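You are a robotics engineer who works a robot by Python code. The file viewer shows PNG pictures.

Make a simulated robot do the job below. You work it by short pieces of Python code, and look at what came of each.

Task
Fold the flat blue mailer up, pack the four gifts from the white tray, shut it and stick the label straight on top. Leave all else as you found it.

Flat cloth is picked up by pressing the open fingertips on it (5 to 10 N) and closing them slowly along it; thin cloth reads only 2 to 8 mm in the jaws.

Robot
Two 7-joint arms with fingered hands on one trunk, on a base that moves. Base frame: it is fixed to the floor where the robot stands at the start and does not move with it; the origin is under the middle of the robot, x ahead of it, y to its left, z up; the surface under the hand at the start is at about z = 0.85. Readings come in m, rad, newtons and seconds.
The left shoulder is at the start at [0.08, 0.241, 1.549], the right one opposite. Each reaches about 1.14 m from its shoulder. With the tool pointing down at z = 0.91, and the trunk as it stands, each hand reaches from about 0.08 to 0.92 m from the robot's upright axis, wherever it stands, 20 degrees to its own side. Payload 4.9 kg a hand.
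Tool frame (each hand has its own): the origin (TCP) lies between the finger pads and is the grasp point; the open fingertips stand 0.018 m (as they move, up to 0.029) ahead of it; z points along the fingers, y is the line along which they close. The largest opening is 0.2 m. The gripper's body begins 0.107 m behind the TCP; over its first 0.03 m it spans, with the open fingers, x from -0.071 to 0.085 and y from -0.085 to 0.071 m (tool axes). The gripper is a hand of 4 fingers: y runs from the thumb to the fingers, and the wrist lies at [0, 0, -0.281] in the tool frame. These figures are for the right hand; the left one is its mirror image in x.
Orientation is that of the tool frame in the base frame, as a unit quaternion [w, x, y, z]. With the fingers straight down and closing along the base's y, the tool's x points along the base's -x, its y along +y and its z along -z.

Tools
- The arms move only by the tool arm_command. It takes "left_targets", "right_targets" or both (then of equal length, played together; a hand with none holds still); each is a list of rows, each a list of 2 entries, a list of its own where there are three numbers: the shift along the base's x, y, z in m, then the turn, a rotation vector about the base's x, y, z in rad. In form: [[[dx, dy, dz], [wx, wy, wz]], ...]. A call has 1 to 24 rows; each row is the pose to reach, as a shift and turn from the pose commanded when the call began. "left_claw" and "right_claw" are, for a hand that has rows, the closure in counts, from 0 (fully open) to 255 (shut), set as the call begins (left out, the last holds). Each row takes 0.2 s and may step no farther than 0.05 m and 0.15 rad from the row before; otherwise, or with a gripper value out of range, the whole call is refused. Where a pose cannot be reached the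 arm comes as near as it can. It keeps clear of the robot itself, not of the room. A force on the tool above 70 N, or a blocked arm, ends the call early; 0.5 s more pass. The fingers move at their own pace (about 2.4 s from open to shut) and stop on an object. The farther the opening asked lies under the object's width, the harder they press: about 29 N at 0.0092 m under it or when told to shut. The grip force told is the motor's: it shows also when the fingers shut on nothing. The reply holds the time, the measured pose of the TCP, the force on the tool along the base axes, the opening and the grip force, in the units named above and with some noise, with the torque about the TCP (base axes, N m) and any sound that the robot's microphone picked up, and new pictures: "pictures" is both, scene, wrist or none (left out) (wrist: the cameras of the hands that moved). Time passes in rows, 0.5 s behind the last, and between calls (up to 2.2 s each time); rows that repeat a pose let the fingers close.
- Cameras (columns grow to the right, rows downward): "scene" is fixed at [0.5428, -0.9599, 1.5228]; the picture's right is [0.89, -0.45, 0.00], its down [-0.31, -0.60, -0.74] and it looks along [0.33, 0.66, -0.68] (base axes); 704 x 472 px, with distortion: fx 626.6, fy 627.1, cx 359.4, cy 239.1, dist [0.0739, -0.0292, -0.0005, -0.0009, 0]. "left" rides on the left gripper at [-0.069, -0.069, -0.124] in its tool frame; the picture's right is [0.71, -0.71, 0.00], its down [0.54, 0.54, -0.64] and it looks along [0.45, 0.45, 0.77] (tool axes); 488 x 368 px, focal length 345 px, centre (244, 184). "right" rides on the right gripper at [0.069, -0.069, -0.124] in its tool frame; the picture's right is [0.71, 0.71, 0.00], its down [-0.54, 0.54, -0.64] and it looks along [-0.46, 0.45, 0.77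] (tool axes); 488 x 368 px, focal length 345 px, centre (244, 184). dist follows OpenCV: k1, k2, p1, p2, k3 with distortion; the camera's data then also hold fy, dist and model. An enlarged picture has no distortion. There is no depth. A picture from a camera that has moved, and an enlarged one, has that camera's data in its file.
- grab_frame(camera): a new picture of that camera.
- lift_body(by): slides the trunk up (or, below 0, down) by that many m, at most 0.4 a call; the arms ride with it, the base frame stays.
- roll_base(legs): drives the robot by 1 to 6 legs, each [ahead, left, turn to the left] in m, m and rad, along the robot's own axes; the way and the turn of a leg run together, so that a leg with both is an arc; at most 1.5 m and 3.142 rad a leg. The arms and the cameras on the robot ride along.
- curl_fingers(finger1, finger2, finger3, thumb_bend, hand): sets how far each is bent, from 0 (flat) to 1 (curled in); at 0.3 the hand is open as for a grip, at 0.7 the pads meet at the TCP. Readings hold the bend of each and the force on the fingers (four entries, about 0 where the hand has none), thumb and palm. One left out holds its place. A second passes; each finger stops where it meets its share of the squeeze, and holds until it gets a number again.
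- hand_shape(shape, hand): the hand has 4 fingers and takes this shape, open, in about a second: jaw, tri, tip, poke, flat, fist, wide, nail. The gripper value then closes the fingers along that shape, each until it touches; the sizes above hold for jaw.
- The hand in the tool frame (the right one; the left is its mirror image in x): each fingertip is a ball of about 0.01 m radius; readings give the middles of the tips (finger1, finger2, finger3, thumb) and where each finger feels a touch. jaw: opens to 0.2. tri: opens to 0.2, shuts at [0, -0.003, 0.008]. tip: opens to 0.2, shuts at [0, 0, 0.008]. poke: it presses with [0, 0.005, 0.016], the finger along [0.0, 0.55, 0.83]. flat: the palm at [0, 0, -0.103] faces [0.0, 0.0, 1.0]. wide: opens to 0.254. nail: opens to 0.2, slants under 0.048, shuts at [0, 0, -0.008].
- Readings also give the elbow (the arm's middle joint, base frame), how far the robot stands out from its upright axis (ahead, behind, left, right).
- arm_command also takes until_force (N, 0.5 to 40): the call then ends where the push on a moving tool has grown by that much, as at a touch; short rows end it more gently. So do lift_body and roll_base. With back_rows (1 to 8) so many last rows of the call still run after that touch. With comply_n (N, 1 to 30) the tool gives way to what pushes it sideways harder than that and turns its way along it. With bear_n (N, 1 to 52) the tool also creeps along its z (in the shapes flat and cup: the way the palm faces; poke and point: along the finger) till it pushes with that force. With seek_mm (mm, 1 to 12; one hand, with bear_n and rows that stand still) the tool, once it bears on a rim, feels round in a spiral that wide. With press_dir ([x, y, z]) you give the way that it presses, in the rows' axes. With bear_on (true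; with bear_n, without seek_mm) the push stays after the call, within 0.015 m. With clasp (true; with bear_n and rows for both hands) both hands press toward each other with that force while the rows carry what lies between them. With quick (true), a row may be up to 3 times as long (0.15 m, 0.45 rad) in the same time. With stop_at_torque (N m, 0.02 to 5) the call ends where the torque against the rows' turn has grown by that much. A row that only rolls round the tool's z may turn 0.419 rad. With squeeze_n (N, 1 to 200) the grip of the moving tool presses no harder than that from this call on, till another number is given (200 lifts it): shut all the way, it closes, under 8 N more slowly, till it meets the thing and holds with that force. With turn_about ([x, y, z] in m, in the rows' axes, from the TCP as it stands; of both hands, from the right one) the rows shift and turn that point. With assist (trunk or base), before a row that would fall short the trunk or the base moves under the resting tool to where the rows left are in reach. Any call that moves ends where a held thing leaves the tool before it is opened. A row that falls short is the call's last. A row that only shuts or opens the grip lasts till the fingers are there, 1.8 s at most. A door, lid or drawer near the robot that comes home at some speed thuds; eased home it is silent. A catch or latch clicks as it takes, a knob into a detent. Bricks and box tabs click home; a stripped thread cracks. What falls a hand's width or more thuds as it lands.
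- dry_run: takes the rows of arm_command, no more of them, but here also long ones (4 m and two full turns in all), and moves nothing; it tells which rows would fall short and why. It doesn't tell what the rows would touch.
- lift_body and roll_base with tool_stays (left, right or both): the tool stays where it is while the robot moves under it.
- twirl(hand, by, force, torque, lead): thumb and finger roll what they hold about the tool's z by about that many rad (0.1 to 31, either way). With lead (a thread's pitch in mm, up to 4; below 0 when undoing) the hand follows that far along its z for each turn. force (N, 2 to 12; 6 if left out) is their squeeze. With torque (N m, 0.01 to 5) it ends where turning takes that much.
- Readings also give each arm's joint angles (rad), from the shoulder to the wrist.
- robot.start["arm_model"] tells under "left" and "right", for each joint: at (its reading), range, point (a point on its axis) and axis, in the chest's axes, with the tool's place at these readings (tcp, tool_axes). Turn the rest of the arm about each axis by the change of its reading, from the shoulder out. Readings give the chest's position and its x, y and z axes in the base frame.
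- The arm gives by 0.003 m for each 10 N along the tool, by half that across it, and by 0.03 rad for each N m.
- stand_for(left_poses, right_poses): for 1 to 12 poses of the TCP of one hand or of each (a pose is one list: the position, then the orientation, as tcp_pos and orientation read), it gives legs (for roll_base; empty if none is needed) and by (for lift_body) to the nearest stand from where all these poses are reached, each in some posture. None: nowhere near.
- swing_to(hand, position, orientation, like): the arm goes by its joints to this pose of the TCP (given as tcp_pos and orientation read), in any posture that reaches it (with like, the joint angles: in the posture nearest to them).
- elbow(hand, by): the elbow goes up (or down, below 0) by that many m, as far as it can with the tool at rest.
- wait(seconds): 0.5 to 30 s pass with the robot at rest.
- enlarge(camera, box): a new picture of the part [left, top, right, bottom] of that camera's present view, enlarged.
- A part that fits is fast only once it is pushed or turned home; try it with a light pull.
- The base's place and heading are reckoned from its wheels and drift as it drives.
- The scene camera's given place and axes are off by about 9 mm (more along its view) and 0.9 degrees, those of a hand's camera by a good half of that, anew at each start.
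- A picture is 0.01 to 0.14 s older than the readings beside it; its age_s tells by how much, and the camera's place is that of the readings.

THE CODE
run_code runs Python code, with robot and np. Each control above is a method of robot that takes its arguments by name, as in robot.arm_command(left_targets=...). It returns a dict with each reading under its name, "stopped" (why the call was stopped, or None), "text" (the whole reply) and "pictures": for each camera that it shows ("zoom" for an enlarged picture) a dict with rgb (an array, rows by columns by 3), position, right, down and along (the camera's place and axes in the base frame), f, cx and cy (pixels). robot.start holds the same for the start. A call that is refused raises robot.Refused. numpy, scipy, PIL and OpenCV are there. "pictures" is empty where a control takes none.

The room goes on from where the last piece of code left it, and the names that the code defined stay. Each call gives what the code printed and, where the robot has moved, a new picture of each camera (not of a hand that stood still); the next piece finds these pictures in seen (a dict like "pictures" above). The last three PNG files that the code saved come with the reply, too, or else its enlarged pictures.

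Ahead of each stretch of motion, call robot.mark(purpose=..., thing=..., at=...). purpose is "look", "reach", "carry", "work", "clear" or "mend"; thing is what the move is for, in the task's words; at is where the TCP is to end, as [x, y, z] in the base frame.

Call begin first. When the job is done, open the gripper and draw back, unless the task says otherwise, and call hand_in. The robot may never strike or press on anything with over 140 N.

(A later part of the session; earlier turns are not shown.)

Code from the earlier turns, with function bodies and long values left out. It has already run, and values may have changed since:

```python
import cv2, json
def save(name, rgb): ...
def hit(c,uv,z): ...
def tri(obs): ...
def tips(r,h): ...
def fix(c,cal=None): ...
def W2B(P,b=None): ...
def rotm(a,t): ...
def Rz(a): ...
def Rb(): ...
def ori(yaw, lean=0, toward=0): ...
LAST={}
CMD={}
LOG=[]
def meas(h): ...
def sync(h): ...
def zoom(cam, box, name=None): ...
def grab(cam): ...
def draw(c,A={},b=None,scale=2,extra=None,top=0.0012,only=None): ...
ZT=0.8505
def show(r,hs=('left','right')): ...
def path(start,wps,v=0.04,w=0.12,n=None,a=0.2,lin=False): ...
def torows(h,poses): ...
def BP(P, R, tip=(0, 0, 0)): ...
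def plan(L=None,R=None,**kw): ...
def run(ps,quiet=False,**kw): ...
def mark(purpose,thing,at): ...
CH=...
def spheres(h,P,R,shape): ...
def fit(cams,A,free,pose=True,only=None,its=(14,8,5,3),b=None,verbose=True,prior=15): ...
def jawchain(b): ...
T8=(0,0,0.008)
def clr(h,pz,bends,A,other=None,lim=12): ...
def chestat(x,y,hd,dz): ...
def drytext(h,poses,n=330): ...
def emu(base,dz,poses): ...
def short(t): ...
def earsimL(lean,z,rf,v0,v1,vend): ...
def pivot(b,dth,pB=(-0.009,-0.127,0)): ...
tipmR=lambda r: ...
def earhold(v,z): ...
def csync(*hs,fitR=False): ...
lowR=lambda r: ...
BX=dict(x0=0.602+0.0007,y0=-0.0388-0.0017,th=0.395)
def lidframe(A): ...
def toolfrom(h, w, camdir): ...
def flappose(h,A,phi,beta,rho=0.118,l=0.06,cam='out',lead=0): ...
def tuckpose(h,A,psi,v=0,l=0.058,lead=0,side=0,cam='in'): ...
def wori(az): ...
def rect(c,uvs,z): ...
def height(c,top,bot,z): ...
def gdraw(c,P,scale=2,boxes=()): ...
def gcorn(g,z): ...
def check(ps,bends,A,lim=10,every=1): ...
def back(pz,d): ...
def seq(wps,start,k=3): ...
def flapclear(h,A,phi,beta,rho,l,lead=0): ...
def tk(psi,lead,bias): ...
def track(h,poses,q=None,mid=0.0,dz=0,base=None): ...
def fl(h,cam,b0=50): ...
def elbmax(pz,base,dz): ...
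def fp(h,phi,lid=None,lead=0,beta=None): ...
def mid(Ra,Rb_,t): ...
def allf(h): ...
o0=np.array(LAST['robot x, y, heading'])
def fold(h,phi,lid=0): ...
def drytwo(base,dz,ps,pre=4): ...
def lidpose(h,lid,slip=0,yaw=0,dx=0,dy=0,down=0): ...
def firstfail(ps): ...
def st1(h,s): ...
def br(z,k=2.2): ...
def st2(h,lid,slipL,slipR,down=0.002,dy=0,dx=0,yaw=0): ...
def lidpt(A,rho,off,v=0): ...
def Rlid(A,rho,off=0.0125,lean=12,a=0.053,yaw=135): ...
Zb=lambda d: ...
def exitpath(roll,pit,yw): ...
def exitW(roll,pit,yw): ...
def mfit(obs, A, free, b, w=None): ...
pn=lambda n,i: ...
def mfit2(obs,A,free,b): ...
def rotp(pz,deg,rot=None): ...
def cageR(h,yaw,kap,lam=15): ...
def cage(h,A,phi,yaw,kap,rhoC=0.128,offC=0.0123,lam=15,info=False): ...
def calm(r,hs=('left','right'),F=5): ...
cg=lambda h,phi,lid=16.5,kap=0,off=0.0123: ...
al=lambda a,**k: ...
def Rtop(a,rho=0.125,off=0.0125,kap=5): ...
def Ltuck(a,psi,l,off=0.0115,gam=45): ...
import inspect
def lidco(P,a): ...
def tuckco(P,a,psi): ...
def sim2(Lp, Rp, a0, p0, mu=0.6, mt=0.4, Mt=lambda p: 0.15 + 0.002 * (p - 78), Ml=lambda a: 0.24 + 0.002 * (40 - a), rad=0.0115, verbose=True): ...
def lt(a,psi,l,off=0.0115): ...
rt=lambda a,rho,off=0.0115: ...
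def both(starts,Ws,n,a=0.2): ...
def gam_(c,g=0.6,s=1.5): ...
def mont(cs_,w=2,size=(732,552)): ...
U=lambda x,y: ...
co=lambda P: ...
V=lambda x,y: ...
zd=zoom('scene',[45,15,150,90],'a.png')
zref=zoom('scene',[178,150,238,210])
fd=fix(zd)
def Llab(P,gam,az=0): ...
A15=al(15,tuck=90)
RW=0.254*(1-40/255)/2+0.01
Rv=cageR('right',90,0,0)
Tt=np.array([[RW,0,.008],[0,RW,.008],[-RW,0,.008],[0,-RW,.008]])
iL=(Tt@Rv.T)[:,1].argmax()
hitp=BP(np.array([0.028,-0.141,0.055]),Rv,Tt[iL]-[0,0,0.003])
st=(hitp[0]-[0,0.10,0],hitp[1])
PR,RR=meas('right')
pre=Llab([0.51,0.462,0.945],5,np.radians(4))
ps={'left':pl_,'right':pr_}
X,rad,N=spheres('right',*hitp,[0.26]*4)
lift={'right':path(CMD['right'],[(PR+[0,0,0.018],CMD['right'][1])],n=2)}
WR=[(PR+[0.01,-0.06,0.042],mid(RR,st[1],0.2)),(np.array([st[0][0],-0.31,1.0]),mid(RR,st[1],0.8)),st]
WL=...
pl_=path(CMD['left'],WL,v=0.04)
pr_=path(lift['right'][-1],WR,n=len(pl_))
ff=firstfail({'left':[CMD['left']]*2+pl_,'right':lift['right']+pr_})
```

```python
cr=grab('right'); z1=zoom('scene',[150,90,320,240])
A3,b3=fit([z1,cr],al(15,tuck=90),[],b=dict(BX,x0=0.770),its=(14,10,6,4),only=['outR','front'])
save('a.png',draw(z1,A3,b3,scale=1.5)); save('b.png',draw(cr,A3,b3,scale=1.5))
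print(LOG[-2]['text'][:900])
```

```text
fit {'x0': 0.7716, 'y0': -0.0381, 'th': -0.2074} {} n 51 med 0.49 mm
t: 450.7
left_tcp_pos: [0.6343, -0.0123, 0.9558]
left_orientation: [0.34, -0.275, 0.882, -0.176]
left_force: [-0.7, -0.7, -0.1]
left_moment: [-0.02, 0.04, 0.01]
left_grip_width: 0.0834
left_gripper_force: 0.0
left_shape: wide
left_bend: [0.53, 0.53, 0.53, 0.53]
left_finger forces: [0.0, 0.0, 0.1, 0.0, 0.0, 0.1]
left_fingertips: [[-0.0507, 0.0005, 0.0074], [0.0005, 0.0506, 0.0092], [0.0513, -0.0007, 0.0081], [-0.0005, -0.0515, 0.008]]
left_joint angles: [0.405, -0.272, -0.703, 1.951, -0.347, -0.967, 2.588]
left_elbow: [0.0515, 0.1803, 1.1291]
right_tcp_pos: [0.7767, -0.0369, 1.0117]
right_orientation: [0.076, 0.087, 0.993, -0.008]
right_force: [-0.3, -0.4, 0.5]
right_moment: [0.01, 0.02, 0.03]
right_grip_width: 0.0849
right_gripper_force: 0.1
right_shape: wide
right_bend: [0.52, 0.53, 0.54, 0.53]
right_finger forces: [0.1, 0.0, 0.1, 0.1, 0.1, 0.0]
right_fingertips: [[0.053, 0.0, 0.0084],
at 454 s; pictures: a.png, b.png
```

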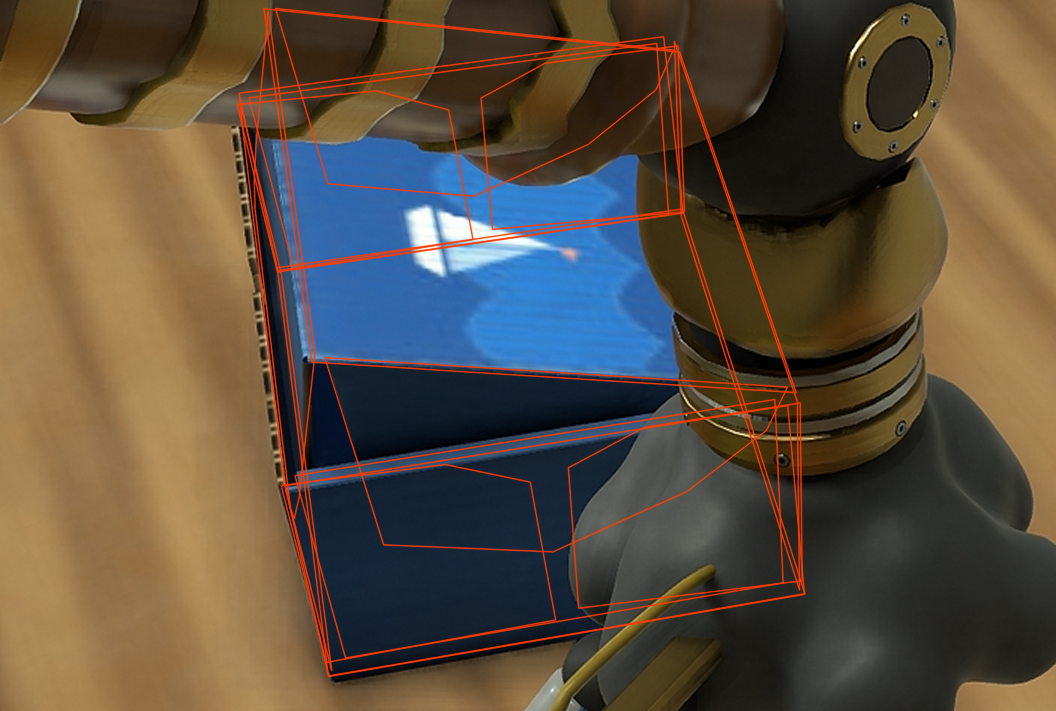

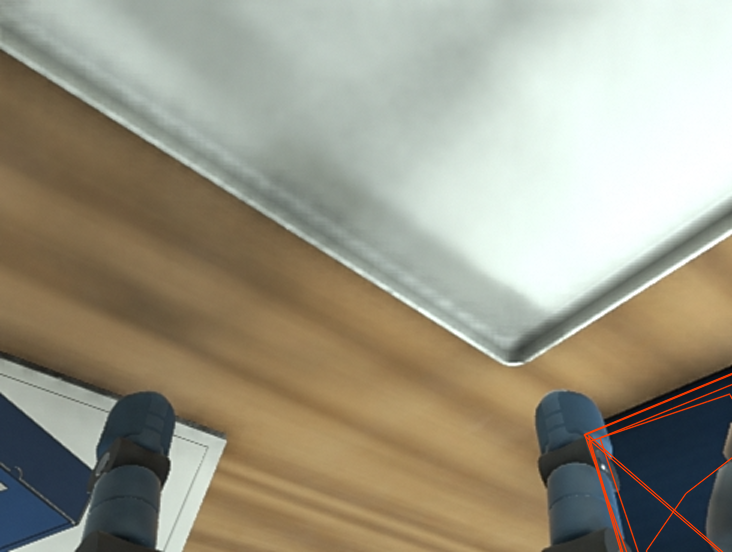

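```python
P0,R0=CMD['right']
ps={'right':[(P0+[0,d,0],R0) for d in(0.09,0.205,0.225,0.225)]}
ff=firstfail(ps); print(ff)
if not ff:
    mark('mend','gifts that block the dust flap of the blue mailer',ps['right'][-1][0])
    r=run(ps,quick=True)
    print(r['text'][-300:])
    z1=zoom('scene',[150,40,320,220],'a.png')
```

```text
{}
t 455.7 stopped None | sound: []
  right tcpB [   2.4 -133.1   59.5] F_B [-0.  -1.6  0.4] w 0.2147 bend [0.26, 0.26, 0.26, 0.25] ff [0.1, 1.2, 0.0, 0.0, 0.1, 0.0]
    tipsB [[-113.4, -133.4, 54.6], [2.7, -16.9, 54.6], [119.1, -133.9, 56.5], [1.4, -249.1, 56.2]] q [0.33, 1.18, -1.92, 1.1, -1.8, 1.1, 2.52] elb [0.4576, -0.3891, 1.3844]
    right off by [-3.6  2.  -0.5] mm 0.011 rad
's z of: [0.524, -5.411]
trunk travel left (down, up): [-0.586, 0.254]
robot x, y, heading: [0.0251, 0.0041, -0.122]
stands out: [0.876, 0.3, 0.586, 0.422]
chest position: [0.0263, 0.0015, 1.5669]
chest axes: [[0.9925, -0.1224, -0.0028], [0.1224, 0.9925, -0.0003], [0.0028, 0.0, 1.0]]
stops so far: 1
at 456 s; pictures: scene, right, a.png
```

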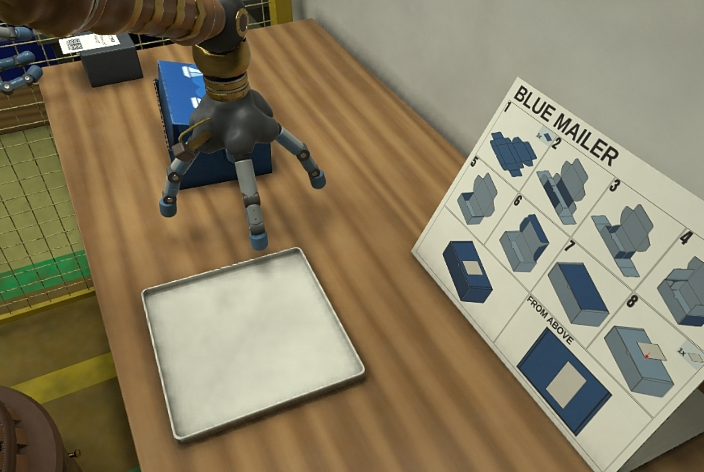

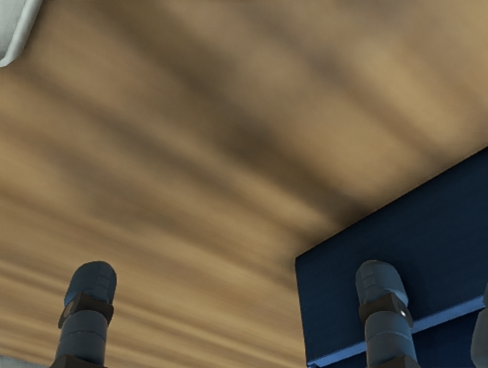

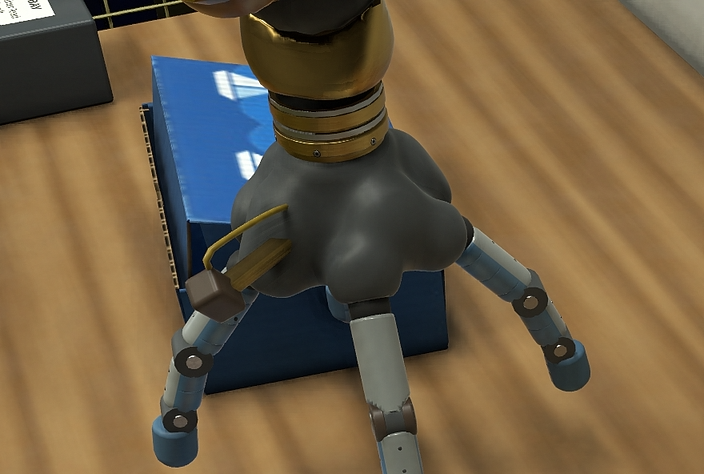

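```python
cr=grab('right'); cs=grab('scene')
A3,b3=fit([z1,cr],al(17,tuck=90),['lid'],b=dict(x0=0.770,y0=0.085,th=-0.17),its=(20,14,10,6,4))
save('a.png',draw(z1,A3,b3,scale=1.5)); save('b.png',draw(cr,A3,b3,scale=1.5))
```

```text
fit {'x0': 0.778, 'y0': 0.0906, 'th': -0.1592} {'lid': 78.0} n 89 med 0.88 mm
at 456 s; pictures: a.png, b.png
```

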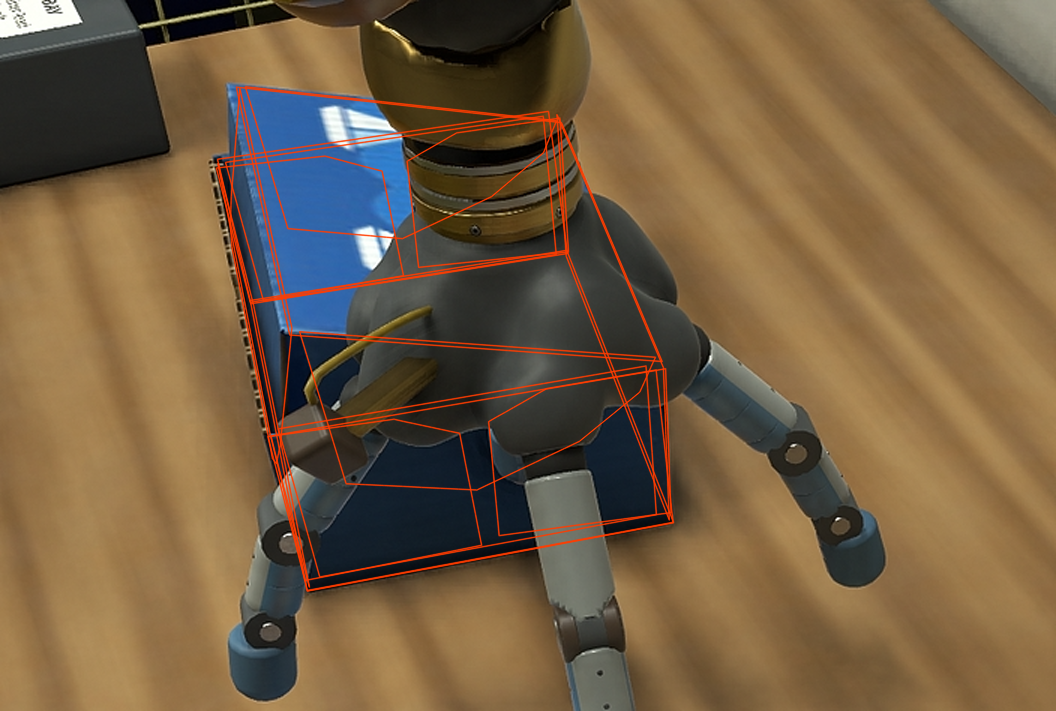

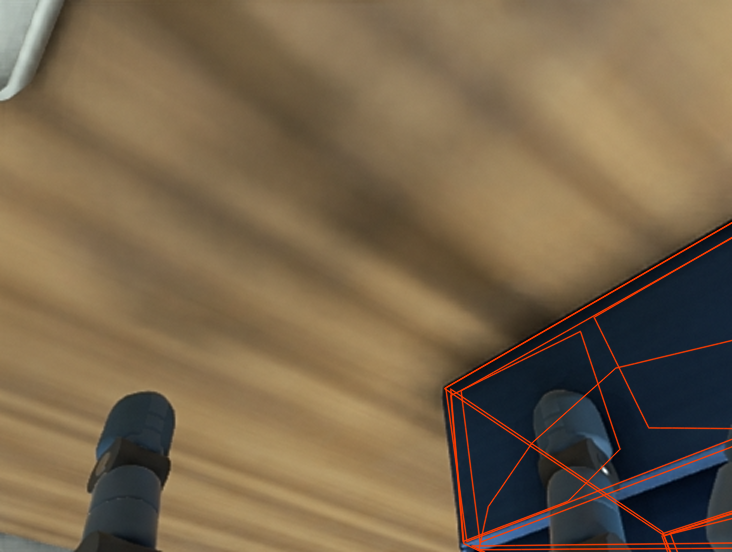

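```python
BX.update(x0=0.777,y0=0.089,th=-0.16)
P0,R0=CMD['right']; KAP=16
e0=Rtop(15.3,0.140,0.017,KAP); e1=Rtop(15.3,0.140,0.035,KAP)
W1=[(P0+[0,0.0,0.07],mid(R0,e0[1],0.15)),(P0+[0,0.075,0.125],mid(R0,e0[1],0.5)),(e1[0]+[0,-0.05,0.008],mid(R0,e0[1],0.9)),e0]
ps1=plan(R=W1,v=0.04)
W2=[Rtop(12,0.140,0.0105,KAP),Rtop(6,0.140,0.0105,KAP),Rtop(0,0.140,0.0105,KAP),Rtop(-4,0.140,0.0105,KAP)]
ps2={'right':path(ps1['right'][-1],W2,v=0.005)}
ff=firstfail({'right':ps1['right']})|firstfail({'right':ps1['right'][::2]+ps2['right']}); print(ff,len(ps1['right']),len(ps2['right']))
bad=False
for i,p in enumerate(ps1['right']):
    o=[s for s in clr('right',p,[min(0.53,0.26+0.04*(i+1))]*4,A15,lim=12) if int(s.split()[-1])<12]
    if o: print(i,o)
    if any(int(s.split()[-1])<3 for s in o): bad=True
if not ff and not bad:
    mark('reach','lid of the blue mailer',e0[0])
    r=run(ps1,right_claw=171)
    if calm(r):
        mark('work','lid of the blue mailer',W2[-2][0])
        r=run(ps2,until_force=10)
    print(r.get('right_touch'))
    z2=zoom('scene',[140,50,300,200],'a.png')
```

```text
{} 12 14
0 ['f2.2-outR 8']
10 ['f1.2-lid 11']
11 ['f1.2-lid 6']
t 458.7 stopped None | sound: []
  right tcpB [  4.1   0.8 157.3] F_B [0.1 0.1 0.1] w 0.0848 bend [0.54, 0.54, 0.53, 0.53] ff [0.1, 0.1, 0.0, 0.0, 0.1, 0.1]
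    tipsB [[-42.3, 0.4, 134.6], [6.7, 51.8, 149.6], [55.2, 0.4, 164.0], [5.9, -51.2, 150.5]] q [-0.07, 1.28, -1.84, 1.12, -2.03, 1.15, 2.98] elb [0.4979, -0.2256, 1.4309]
    right off by [-0.5  0.8  0.1] mm 0.012 rad
t 462.0 stopped stopped in row 14 (right hand): the force on the tool changed by as much as was asked; the commanded pose now lies on the row's line, as far along as the tool got | sound: []
  right tcpB [ -6.3   2.1 111.7] F_B [ 1.5 -0.3  3.4] w 0.0853 bend [0.53, 0.53, 0.53, 0.53] ff [3.5, 0.1, 0.1, 0.1, 0.0, 0.0]
    tipsB [[-53.2, 0.5, 89.9], [-4.3, 53.2, 104.0], [44.8, 2.1, 118.1], [-4.2, -49.8, 104.9]] q [-0.1, 1.23, -1.85, 1.05, -2.06, 1.1, 2.98] elb [0.4903, -0.2174, 1.4027]
    right off by [-1.1  2.1  7.1] mm 0.008 rad
[[0.0514, 0.0039, 0.0188], None, None, None]
at 462 s; pictures: scene, right, a.png
```

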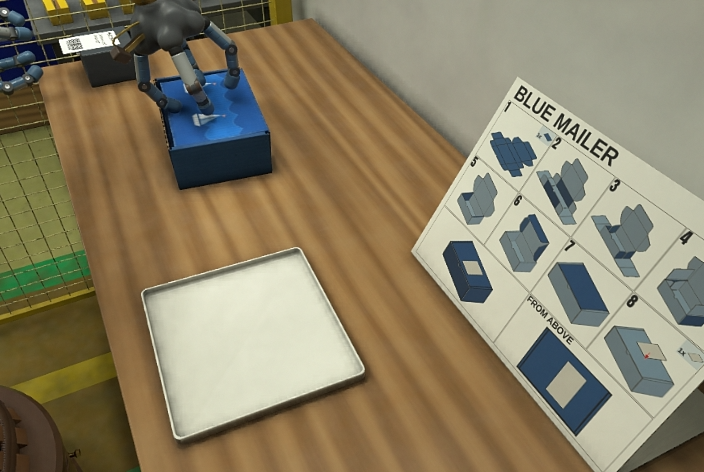

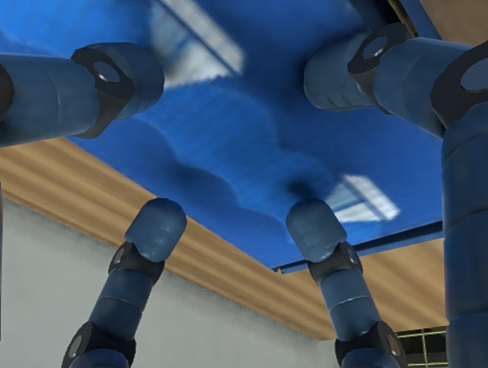

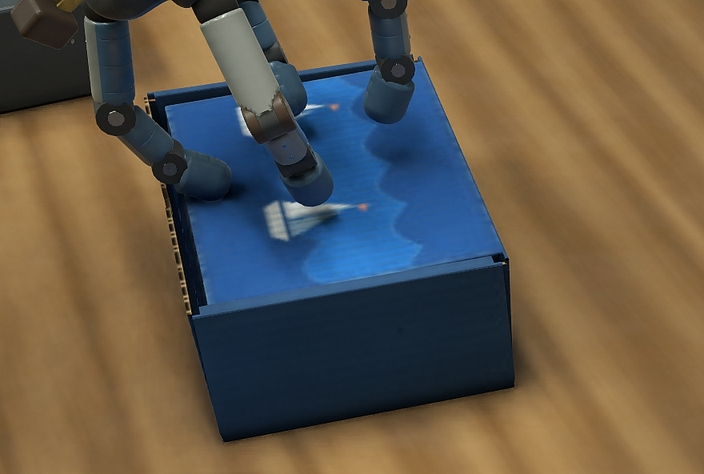

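```python
zl=zoom('left',[150,20,320,148],'a.png'); zd=zoom('scene',[50,20,140,80],'b.png')
zc=zoom('scene',[500,270,680,450],'c.png')
```

```text
at 462 s; pictures: a.png, b.png, c.png
```

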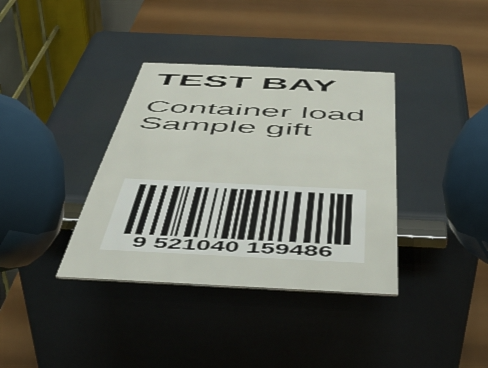

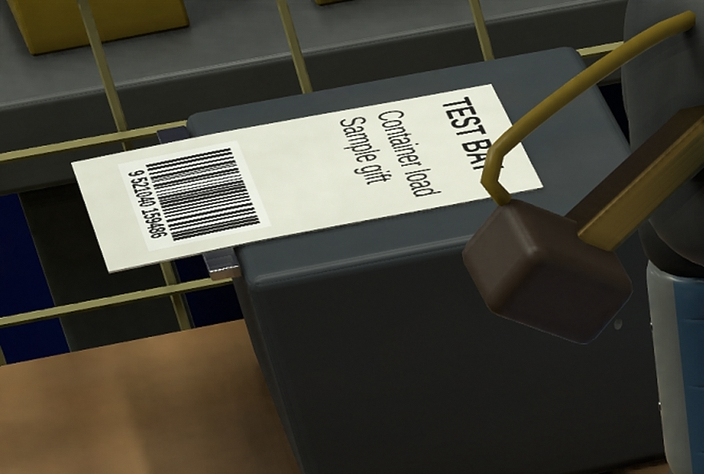

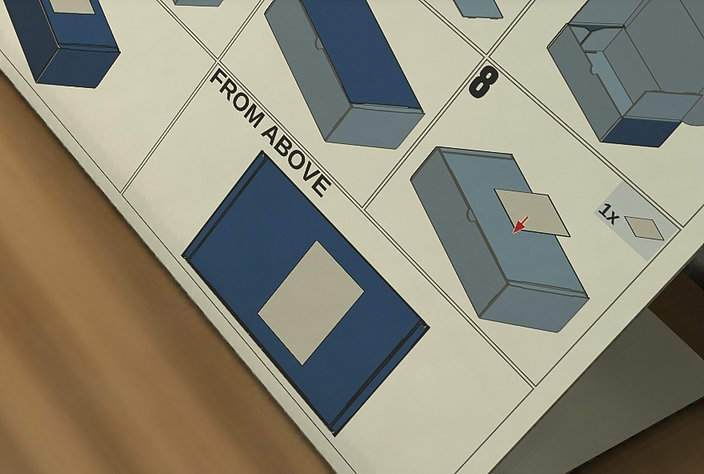

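```python
fl=fix(zl); fd=fix(zd)
ul=[(56,277),(398,293),(395,72),(143,62)]; us=[(71,162),(108,271),(543,187),(491,84)]
Q=[]
for a,b in zip(ul,us):
    P,e=tri([(fl,np.array(a,float)),(fd,np.array(b,float))]); Q.append(P); print(P.round(4),e)
Q=np.array(Q); print([round(np.linalg.norm(Q[i]-Q[(i+1)%4])*1e3,1) for i in range(4)])
for h_ in(0.928,0.931,0.934): print(h_,rect(fl,np.array(ul,float),h_),rect(fd,np.array(us,float),h_))
print('bar',tri([(fl,np.array([446,238.])),(fd,np.array([211,270.]))]), hit(fl,np.array([446,238.]),Q[:,2].mean()-0.001))
Hc=cv2.getPerspectiveTransform(np.float32([(182,258),(263,151),(429,327),(334,435)]),np.float32([(-82.5,131),(82.5,131),(82.5,-131),(-82.5,-131)]))
print(cv2.perspectiveTransform(np.float32([[(258,314),(317,240),(364,291),(302,366)]]),Hc).round(1))
ex=tips(LAST,'left'); save('a.png',draw(grab('left'),al(0,tuck=90),None,scale=2,extra=ex,only=['none']))
print(ex.round(4), meas('left')[0])
```

```text
[0.5793 0.5134 0.9248] [0.002, 0.002]
[0.5778 0.4371 0.9254] [0.0018, 0.0018]
[0.6917 0.4351 0.9255] [0.0021, 0.0021]
[0.6932 0.5116 0.9251] [0.0021, 0.0021]
[np.float64(76.3), np.float64(114.0), np.float64(76.5), np.float64(114.0)]
0.928 (array([0.6263, 0.4729, 0.928 ]), np.float64(0.0736), np.float64(0.1101), np.float64(-90.4), np.float64(-1.0)) (array([0.6362, 0.4722, 0.928 ]), np.float64(0.0756), np.float64(0.1136), np.float64(-91.0), np.float64(-0.3))
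0.931 (array([0.6206, 0.4724, 0.931 ]), np.float64(0.0718), np.float64(0.1074), np.float64(-90.4), np.float64(-1.0)) (array([0.6358, 0.465 , 0.931 ]), np.float64(0.0752), np.float64(0.113), np.float64(-91.0), np.float64(-0.3))
0.934 (array([0.615 , 0.4719, 0.934 ]), np.float64(0.07), np.float64(0.1047), np.float64(-90.4), np.float64(-1.0)) (array([0.6353, 0.4577, 0.934 ]), np.float64(0.0748), np.float64(0.1124), np.float64(-91.0), np.float64(-0.3))
bar (array([0.6021, 0.4252, 0.925 ]), [0.0022, 0.0022]) [0.5995 0.4247 0.9242]
[[[-55.8  18.2]
  [ 57.2  18.8]
  [ 56.8 -56. ]
  [-57.  -56.9]]]
[[0.5188 0.5003 0.9784]
 [0.5143 0.4991 0.9069]
 [0.5182 0.427  0.9074]
 [0.5245 0.4282 0.9797]] [0.5108 0.4634 0.9437]
at 462 s; pictures: a.png
```

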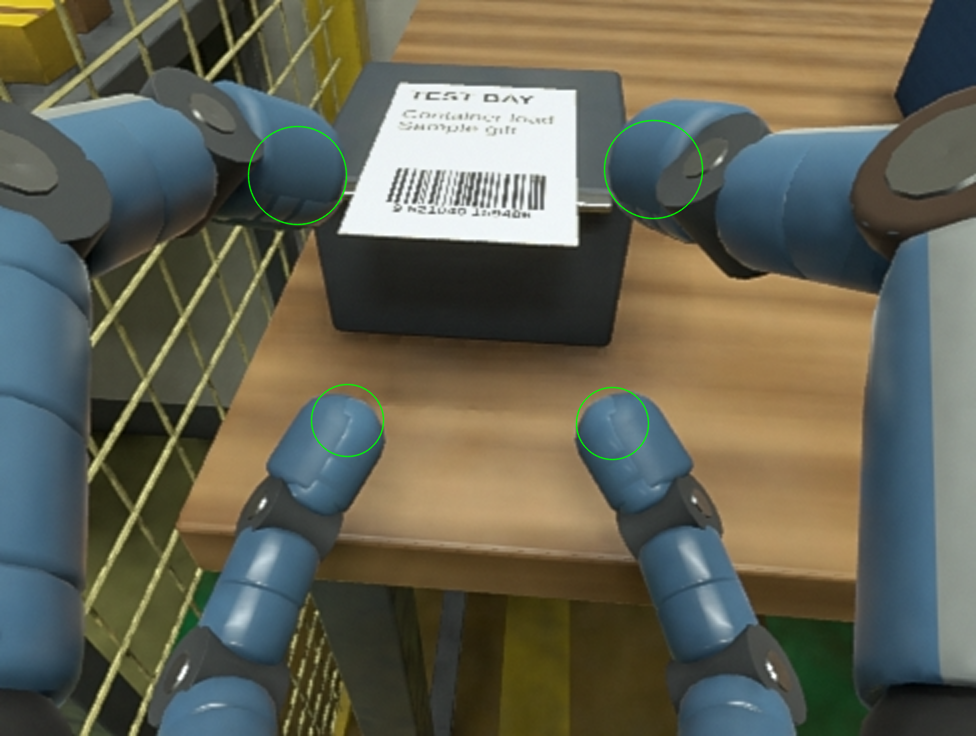

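```python
za=zoom('scene',[505,315,625,440]); zb=zoom('scene',[430,230,510,312])
save('a.png',gam_(za,0.6,2)); save('b.png',gam_(zb,0.6,2))
zc=zoom('scene',[400,70,704,472]); save('c.png',gam_(zc,0.8,2))
```

```text
at 462 s; pictures: a.png, b.png, c.png
```

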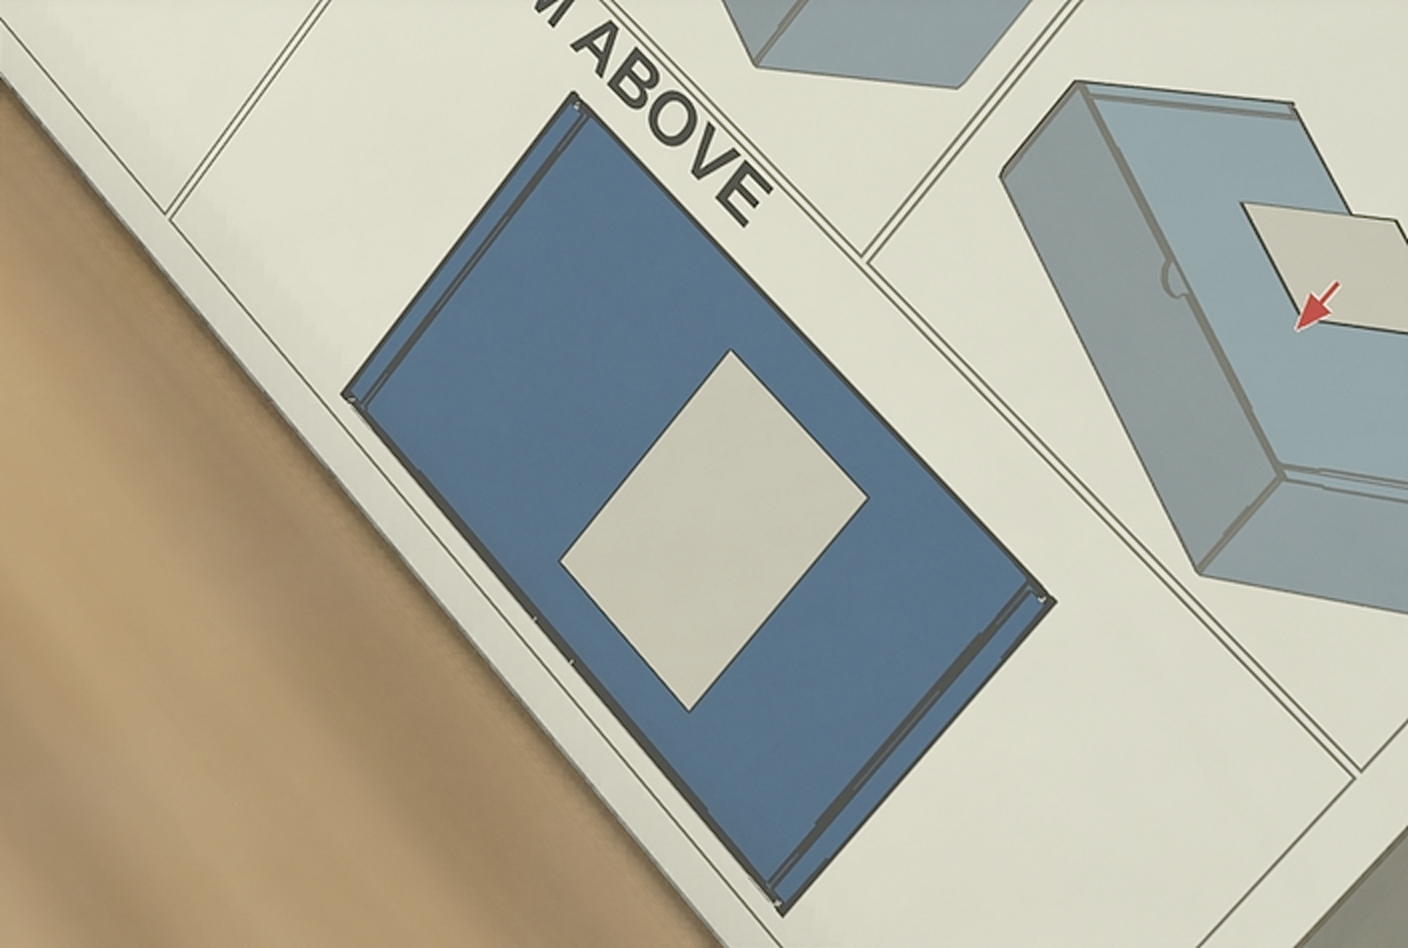

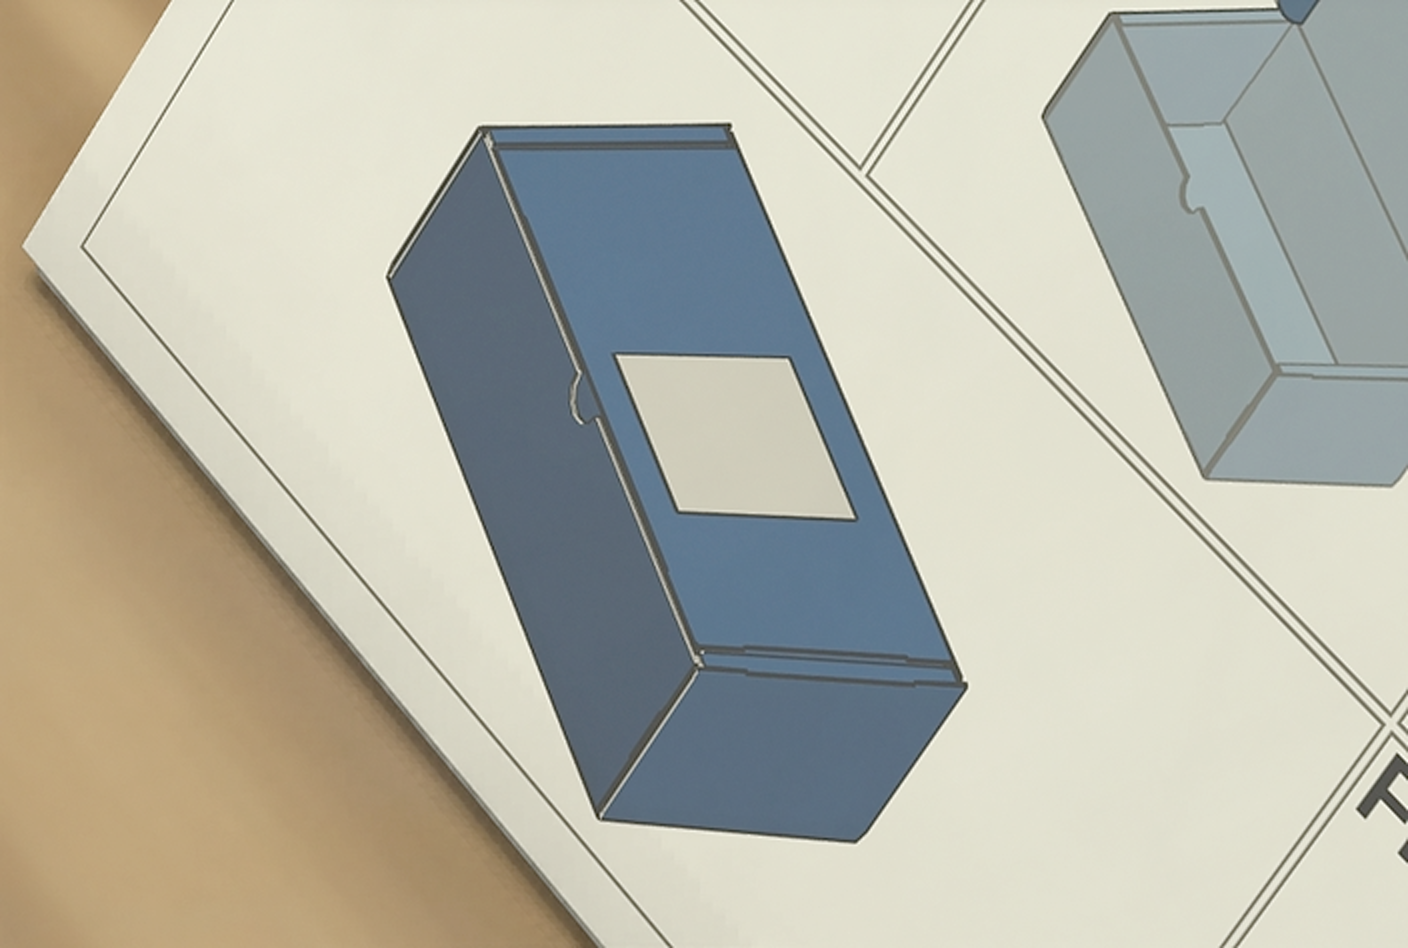

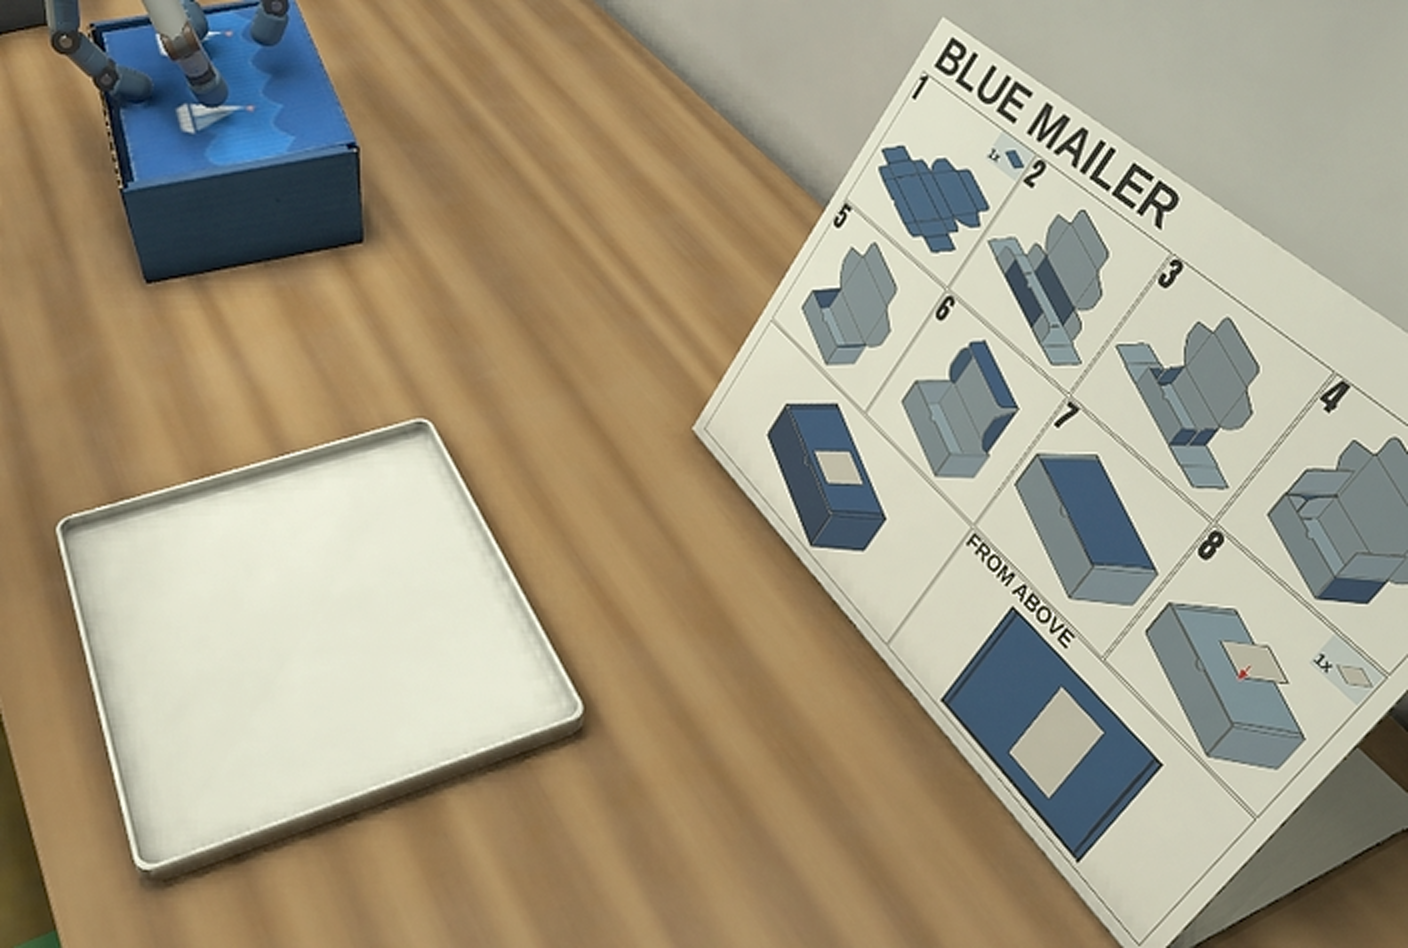

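```python
for i,x in enumerate(LOG):
    for h in('left','right'):
        if x[h+'_grip_width']<0.016 and (i==0 or abs(LOG[i-1][h+'_grip_width']-x[h+'_grip_width'])>0.0015 or LOG[i-1][h+'_shape']!=x[h+'_shape']):
            print(i,h,x[h+'_shape'],x[h+'_grip_width'],x[h+'_gripper_force'],x[h+'_bend'],x[h+'_finger forces'],(np.array(x[h+'_fingertips'])*1e3).round(1).tolist(),[None if t is None else (np.array(t)*1e3).round(1).tolist() for t in x.get(h+'_touch',[])])
print({k:v for k,v in CH.items()}); print([ (c,(np.array(jawchain(c))*1e3).round().tolist()) for c in(0.53,0.62,0.68,0.7)])
```

```text
2 left poke 0.0 0.2 [0.75, 0.76, 0.75, 0.83] [0.1, 0.0, 0.0, 0.0, 0.0, 0.0] [[-31.9, 0.0, -35.1], [-0.5, 33.2, -36.5], [32.9, 0.2, -34.8], [0.4, 1.4, 7.7]] []
8 right fingers 0.0127 0.1 [0.73, 1.0, 0.75, 0.6] [0.1, 0.0, 0.1, 0.1, 0.1, 0.0] [[8.2, 0.2, -0.1], [0.0, -26.8, -57.0], [-5.7, -0.5, -7.5], [0.2, -25.1, -7.2]] []
22 right poke 0.0 0.1 [0.75, 0.76, 0.74, 0.82] [0.0, 0.0, 0.0, 0.0, 0.1, 0.0] [[32.8, -0.4, -35.2], [0.0, 31.2, -38.1], [-33.2, -0.2, -34.2], [0.1, 5.7, 5.0]] []
46 right jaw 0.0034 9.4 [0.69, 0.69, 0.68, 0.7] [10.1, 7.2, 8.3, 0.0, 12.9, 0.1] [[11.8, 1.4, 7.6], [-1.4, 15.0, 7.0], [-14.3, 1.5, 7.1], [0.4, -8.7, 8.4]] [[6.0, 2.5, 7.9], [2.7, 7.8, 7.8], [-9.5, -3.2, 9.9], [-1.0, -4.0, 7.9]]
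58 right jaw 0.0083 0.1 [0.68, 0.67, 0.68, 0.68] [0.5, 0.0, 1.8, 0.1, 1.2, 0.0] [[14.9, -0.7, 8.5], [0.1, 16.6, 9.7], [-13.6, -0.5, 8.9], [0.3, -15.1, 7.8]] [[7.9, 5.7, 6.7], None, [-7.8, -5.4, 10.6], [-6.3, -8.0, 6.7]]
59 right jaw 0.0064 11.8 [0.7, 0.69, 0.69, 0.69] [10.1, 9.5, 13.6, 0.0, 12.7, 0.1] [[10.4, 1.0, 7.8], [-0.1, 12.4, 7.7], [-10.5, 0.9, 8.5], [-0.2, -11.8, 6.9]] [[6.5, 1.8, 6.6], [1.8, 8.5, 6.6], [-6.2, -0.9, 7.9], [-3.3, -7.1, 7.1]]
160 right wide 0.009 28.1 [0.7, 0.7, 0.7, 0.68] [24.1, 25.2, 25.5, 0.1, 24.2, 0.0] [[11.1, 1.2, 7.4], [0.4, 10.3, 7.4], [-10.4, -1.2, 7.6], [0.0, -11.1, 6.2]] [[6.8, -0.9, 8.8], [-1.4, 7.2, 10.2], [-5.0, 1.4, 5.3], [1.7, -5.6, 5.0]]
176 left wide 0.0002 28.2 [0.7, 0.7, 0.7, 0.7] [0.0, 0.0, 0.1, 0.0, 0.0, 0.0] [[-9.8, 0.6, 8.8], [0.5, 9.6, 8.9], [10.3, 0.0, 8.7], [0.3, -9.2, 7.4]] []
{'claw': [(0.056, -0.1085), (0.094, -0.062), (0.061, -0.034), (0.034, -0.038)], 'poke': [(0.055, -0.112), (0.036, -0.052), (0.016, -0.017), (-0.001, 0.008)], 'open': [(0.055, -0.112), (0.0935, -0.0605), (0.1067, -0.0215), (0.11, 0.008)], 'flat': [(0.055, -0.112), (0.098, -0.064), (0.125, -0.034), (0.145, -0.012)], 'nail': [(0.055, -0.112), (0.085, -0.052), (0.06, -0.014), (0.031, -0.009)], 'shut': [(0.055, -0.112), (0.057, -0.047), (0.032, -0.013), (0.01, 0.008)]}
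[(0.53, [[56.0, -108.0], [84.0, -56.0], [66.0, -19.0], [52.0, 8.0]]), (0.62, [[56.0, -108.0], [70.0, -50.0], [50.0, -15.0], [30.0, 8.0]]), (0.68, [[56.0, -108.0], [56.0, -49.0], [38.0, -12.0], [15.0, 8.0]]), (0.7, [[56.0, -108.0], [48.0, -49.0], [34.0, -10.0], [10.0, 8.0]])]
at 462 s; pictures: none, as the robot has not moved
```

```python
sync('right'); csync('right')
ZL=0.9258; AZ=np.radians(-0.8)
pre2=Llab([0.558,0.4742,ZL],0,AZ)
WL=[(np.array([0.535,0.472,0.931]),mid(CMD['left'][1],pre2[1],0.7)),pre2]
def Rdiag(P,kap=0,lam=0): return BP(np.array(P,float),rotm([0,-1,0],np.radians(kap))@rotm([1,0,0],np.radians(lam))@Rz(np.radians(45))@ori(90),T8)
hov=Rdiag([0.03,-0.11,0.18],4,0)
P0,R0=CMD['right']
WR=[(P0+[0,-0.003,0.03],mid(R0,hov[1],0.1)),hov]
ps=plan(L=WL,R=WR,v=0.03,w=0.11)
ff=firstfail(ps); print(ff,len(ps['left']))
cam=Rb().T@hov[1]@np.array([0.069,-0.069,-0.124]); print(cam)
for i in range(len(ps['left'])):
    X,rad,N=spheres('left',*ps['left'][i],[min(0.62,0.53+0.04*i)]*4); m=X[:,0]>0.495
    print(i,round((X[m,2]-rad[m]).min()-ZT,4),[s for s in clr('right',ps['right'][i],[0.53]*4,al(0,tuck=90),lim=8) if int(s.split()[-1])<8])
if not ff:
    mark('reach','label',[0.5805,0.474,ZL])
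    r=run(ps,left_claw=212)
    zl2=zoom('left',[130,20,360,193],'a.png'); zd2=zoom('scene',[30,15,135,85],'b.png'); z2=zoom('scene',[140,50,300,200],'c.png')
```

```text
{} 10
[-0.0086 -0.0976  0.1237]
0 0.0404 ['f1.2-lid 4']
1 0.0384 []
2 0.0366 []
3 0.0344 []
4 0.0282 []
5 0.0223 []
6 0.0202 []
7 0.0149 []
8 0.0138 []
9 0.0135 []
t 465.2 stopped None | sound: []
  left tcpB [-275.8  346.3   73.4] F_B [-0.2  0.4  1. ] w 0.0422 bend [0.61, 0.62, 0.61, 0.62] ff [0.1, 0.1, 0.1, 0.1, 0.1, 0.1]
    tipsB [[-271.0, 369.5, 95.5], [-270.8, 368.8, 51.7], [-264.2, 325.9, 51.4], [-264.6, 325.4, 95.1]] q [-0.73, -0.72, 0.66, 1.44, 0.47, 0.66, 2.41] elb [-0.0281, 0.4483, 1.2094]
  right tcpB [  30.5 -111.3  189.1] F_B [ 0.2 -0.1 -0.5] w 0.0854 bend [0.53, 0.53, 0.53, 0.53] ff [0.1, 0.0, 0.0, 0.0, 0.0, 0.1]
    tipsB [[-5.8, -147.8, 177.6], [-4.6, -74.7, 178.9], [67.4, -75.6, 184.1], [67.3, -148.2, 184.2]] q [0.13, 1.35, -1.83, 1.16, -1.75, 1.2, 1.92] elb [0.4997, -0.3186, 1.4574]
    left off by [ 1.8  0.9 -1.9] mm 0.005 rad
    right off by [ 1.1 -1.3  1.1] mm 0.013 rad
at 465 s; pictures: scene, right, left, a.png, b.png, c.png
```

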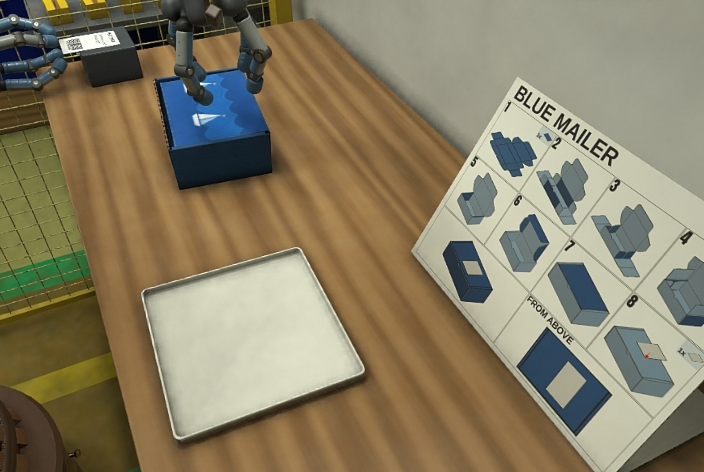

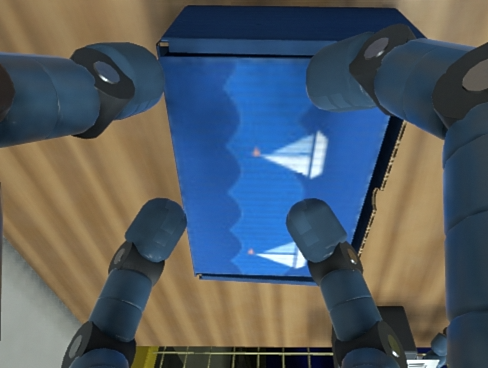

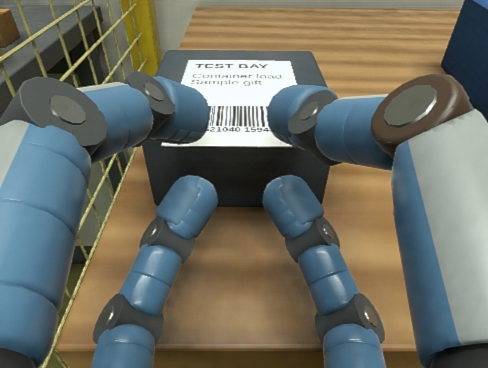

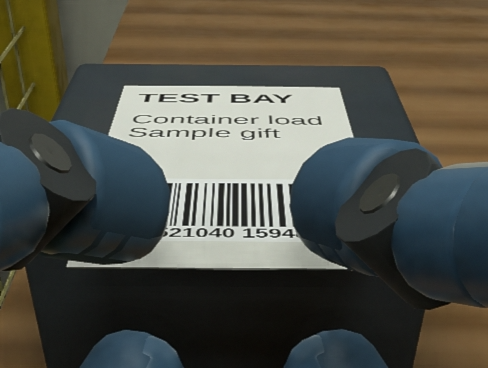

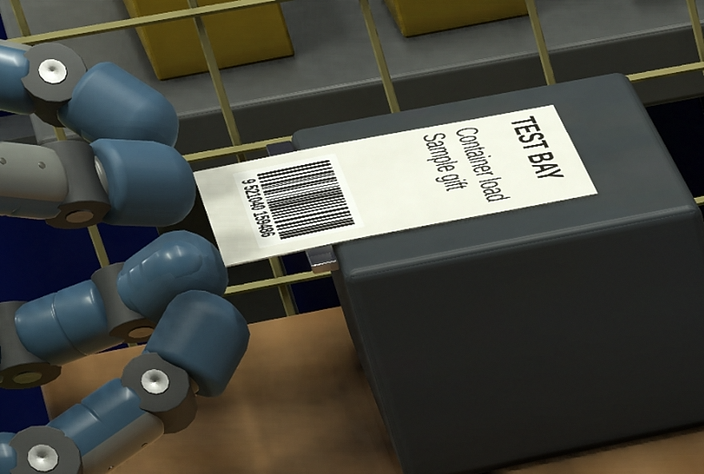

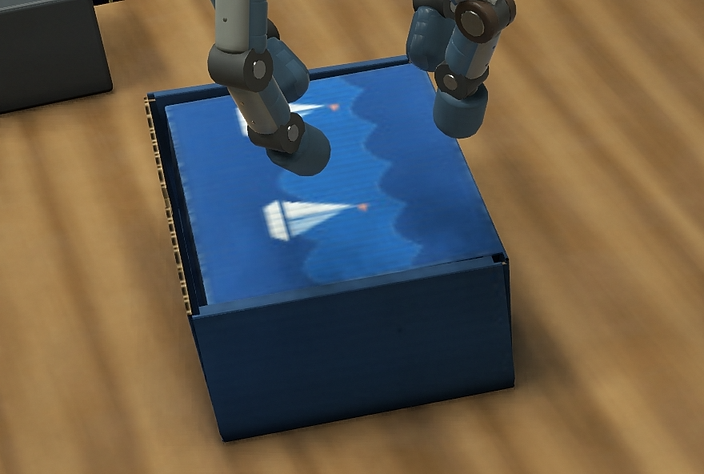

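```python
fl2=fix(zl2); fd2=fix(zd2)
obsL={0:(66,267),2:(341,88),3:(122,85)}; obsS={1:(226,265),2:(597,193),3:(552,105)}
for k in(2,3): print(k,tri([(fl2,np.array(obsL[k],float)),(fd2,np.array(obsS[k],float))]))
print(0,tri([(fl2,np.array(obsL[0],float)),(fd,np.array(us[0],float))]))
for k in obsL: print('L-L',k,tri([(fl2,np.array(obsL[k],float)),(fl,np.array(ul[k],float))]))
for h_ in(0.923,0.925,0.927):
    Q=[hit(fl2,np.array(obsL[k],float),h_) for k in(0,3,2)]; print(h_,np.round(Q,4).tolist(),round(np.linalg.norm(Q[0]-Q[1])*1e3,1),round(np.linalg.norm(Q[2]-Q[1])*1e3,1))
ex=tips(LAST,'left'); print(ex.round(4),ex.mean(0), meas('left')[1][:,2])
save('a.png',draw(zd2,al(0),None,scale=1.5,extra=ex,only=['none'])); save('b.png',draw(grab('left'),al(0),None,scale=2,extra=ex,only=['none']))
```

```text
2 (array([0.6918, 0.4343, 0.9263]), [0.0016, 0.0016])
3 (array([0.6933, 0.5115, 0.926 ]), [0.0012, 0.0012])
0 (array([0.5796, 0.5129, 0.9258]), [0.0012, 0.0012])
L-L 0 (array([0.5672, 0.5093, 0.9319]), [0.0008, 0.0008])
L-L 2 (array([0.6811, 0.4352, 0.9283]), [0.0004, 0.0004])
L-L 3 (array([0.6792, 0.5088, 0.9296]), [0.0007, 0.0007])
0.923 [[0.5818, 0.5132, 0.923], [0.6981, 0.5119, 0.923], [0.6961, 0.433, 0.923]] 116.3 78.9
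0.925 [[0.5788, 0.5124, 0.925], [0.6928, 0.5111, 0.925], [0.6909, 0.4339, 0.925]] 114.0 77.3
0.927 [[0.5759, 0.5117, 0.927], [0.6875, 0.5104, 0.927], [0.6856, 0.4347, 0.927]] 111.6 75.7
[[0.5684 0.497  0.946 ]
 [0.5684 0.4963 0.9022]
 [0.5681 0.4529 0.9019]
 [0.5677 0.4524 0.9456]] [0.5681 0.4746 0.9239] [ 0.9999 -0.0158 -0.0011]
at 465 s; pictures: a.png, b.png
```

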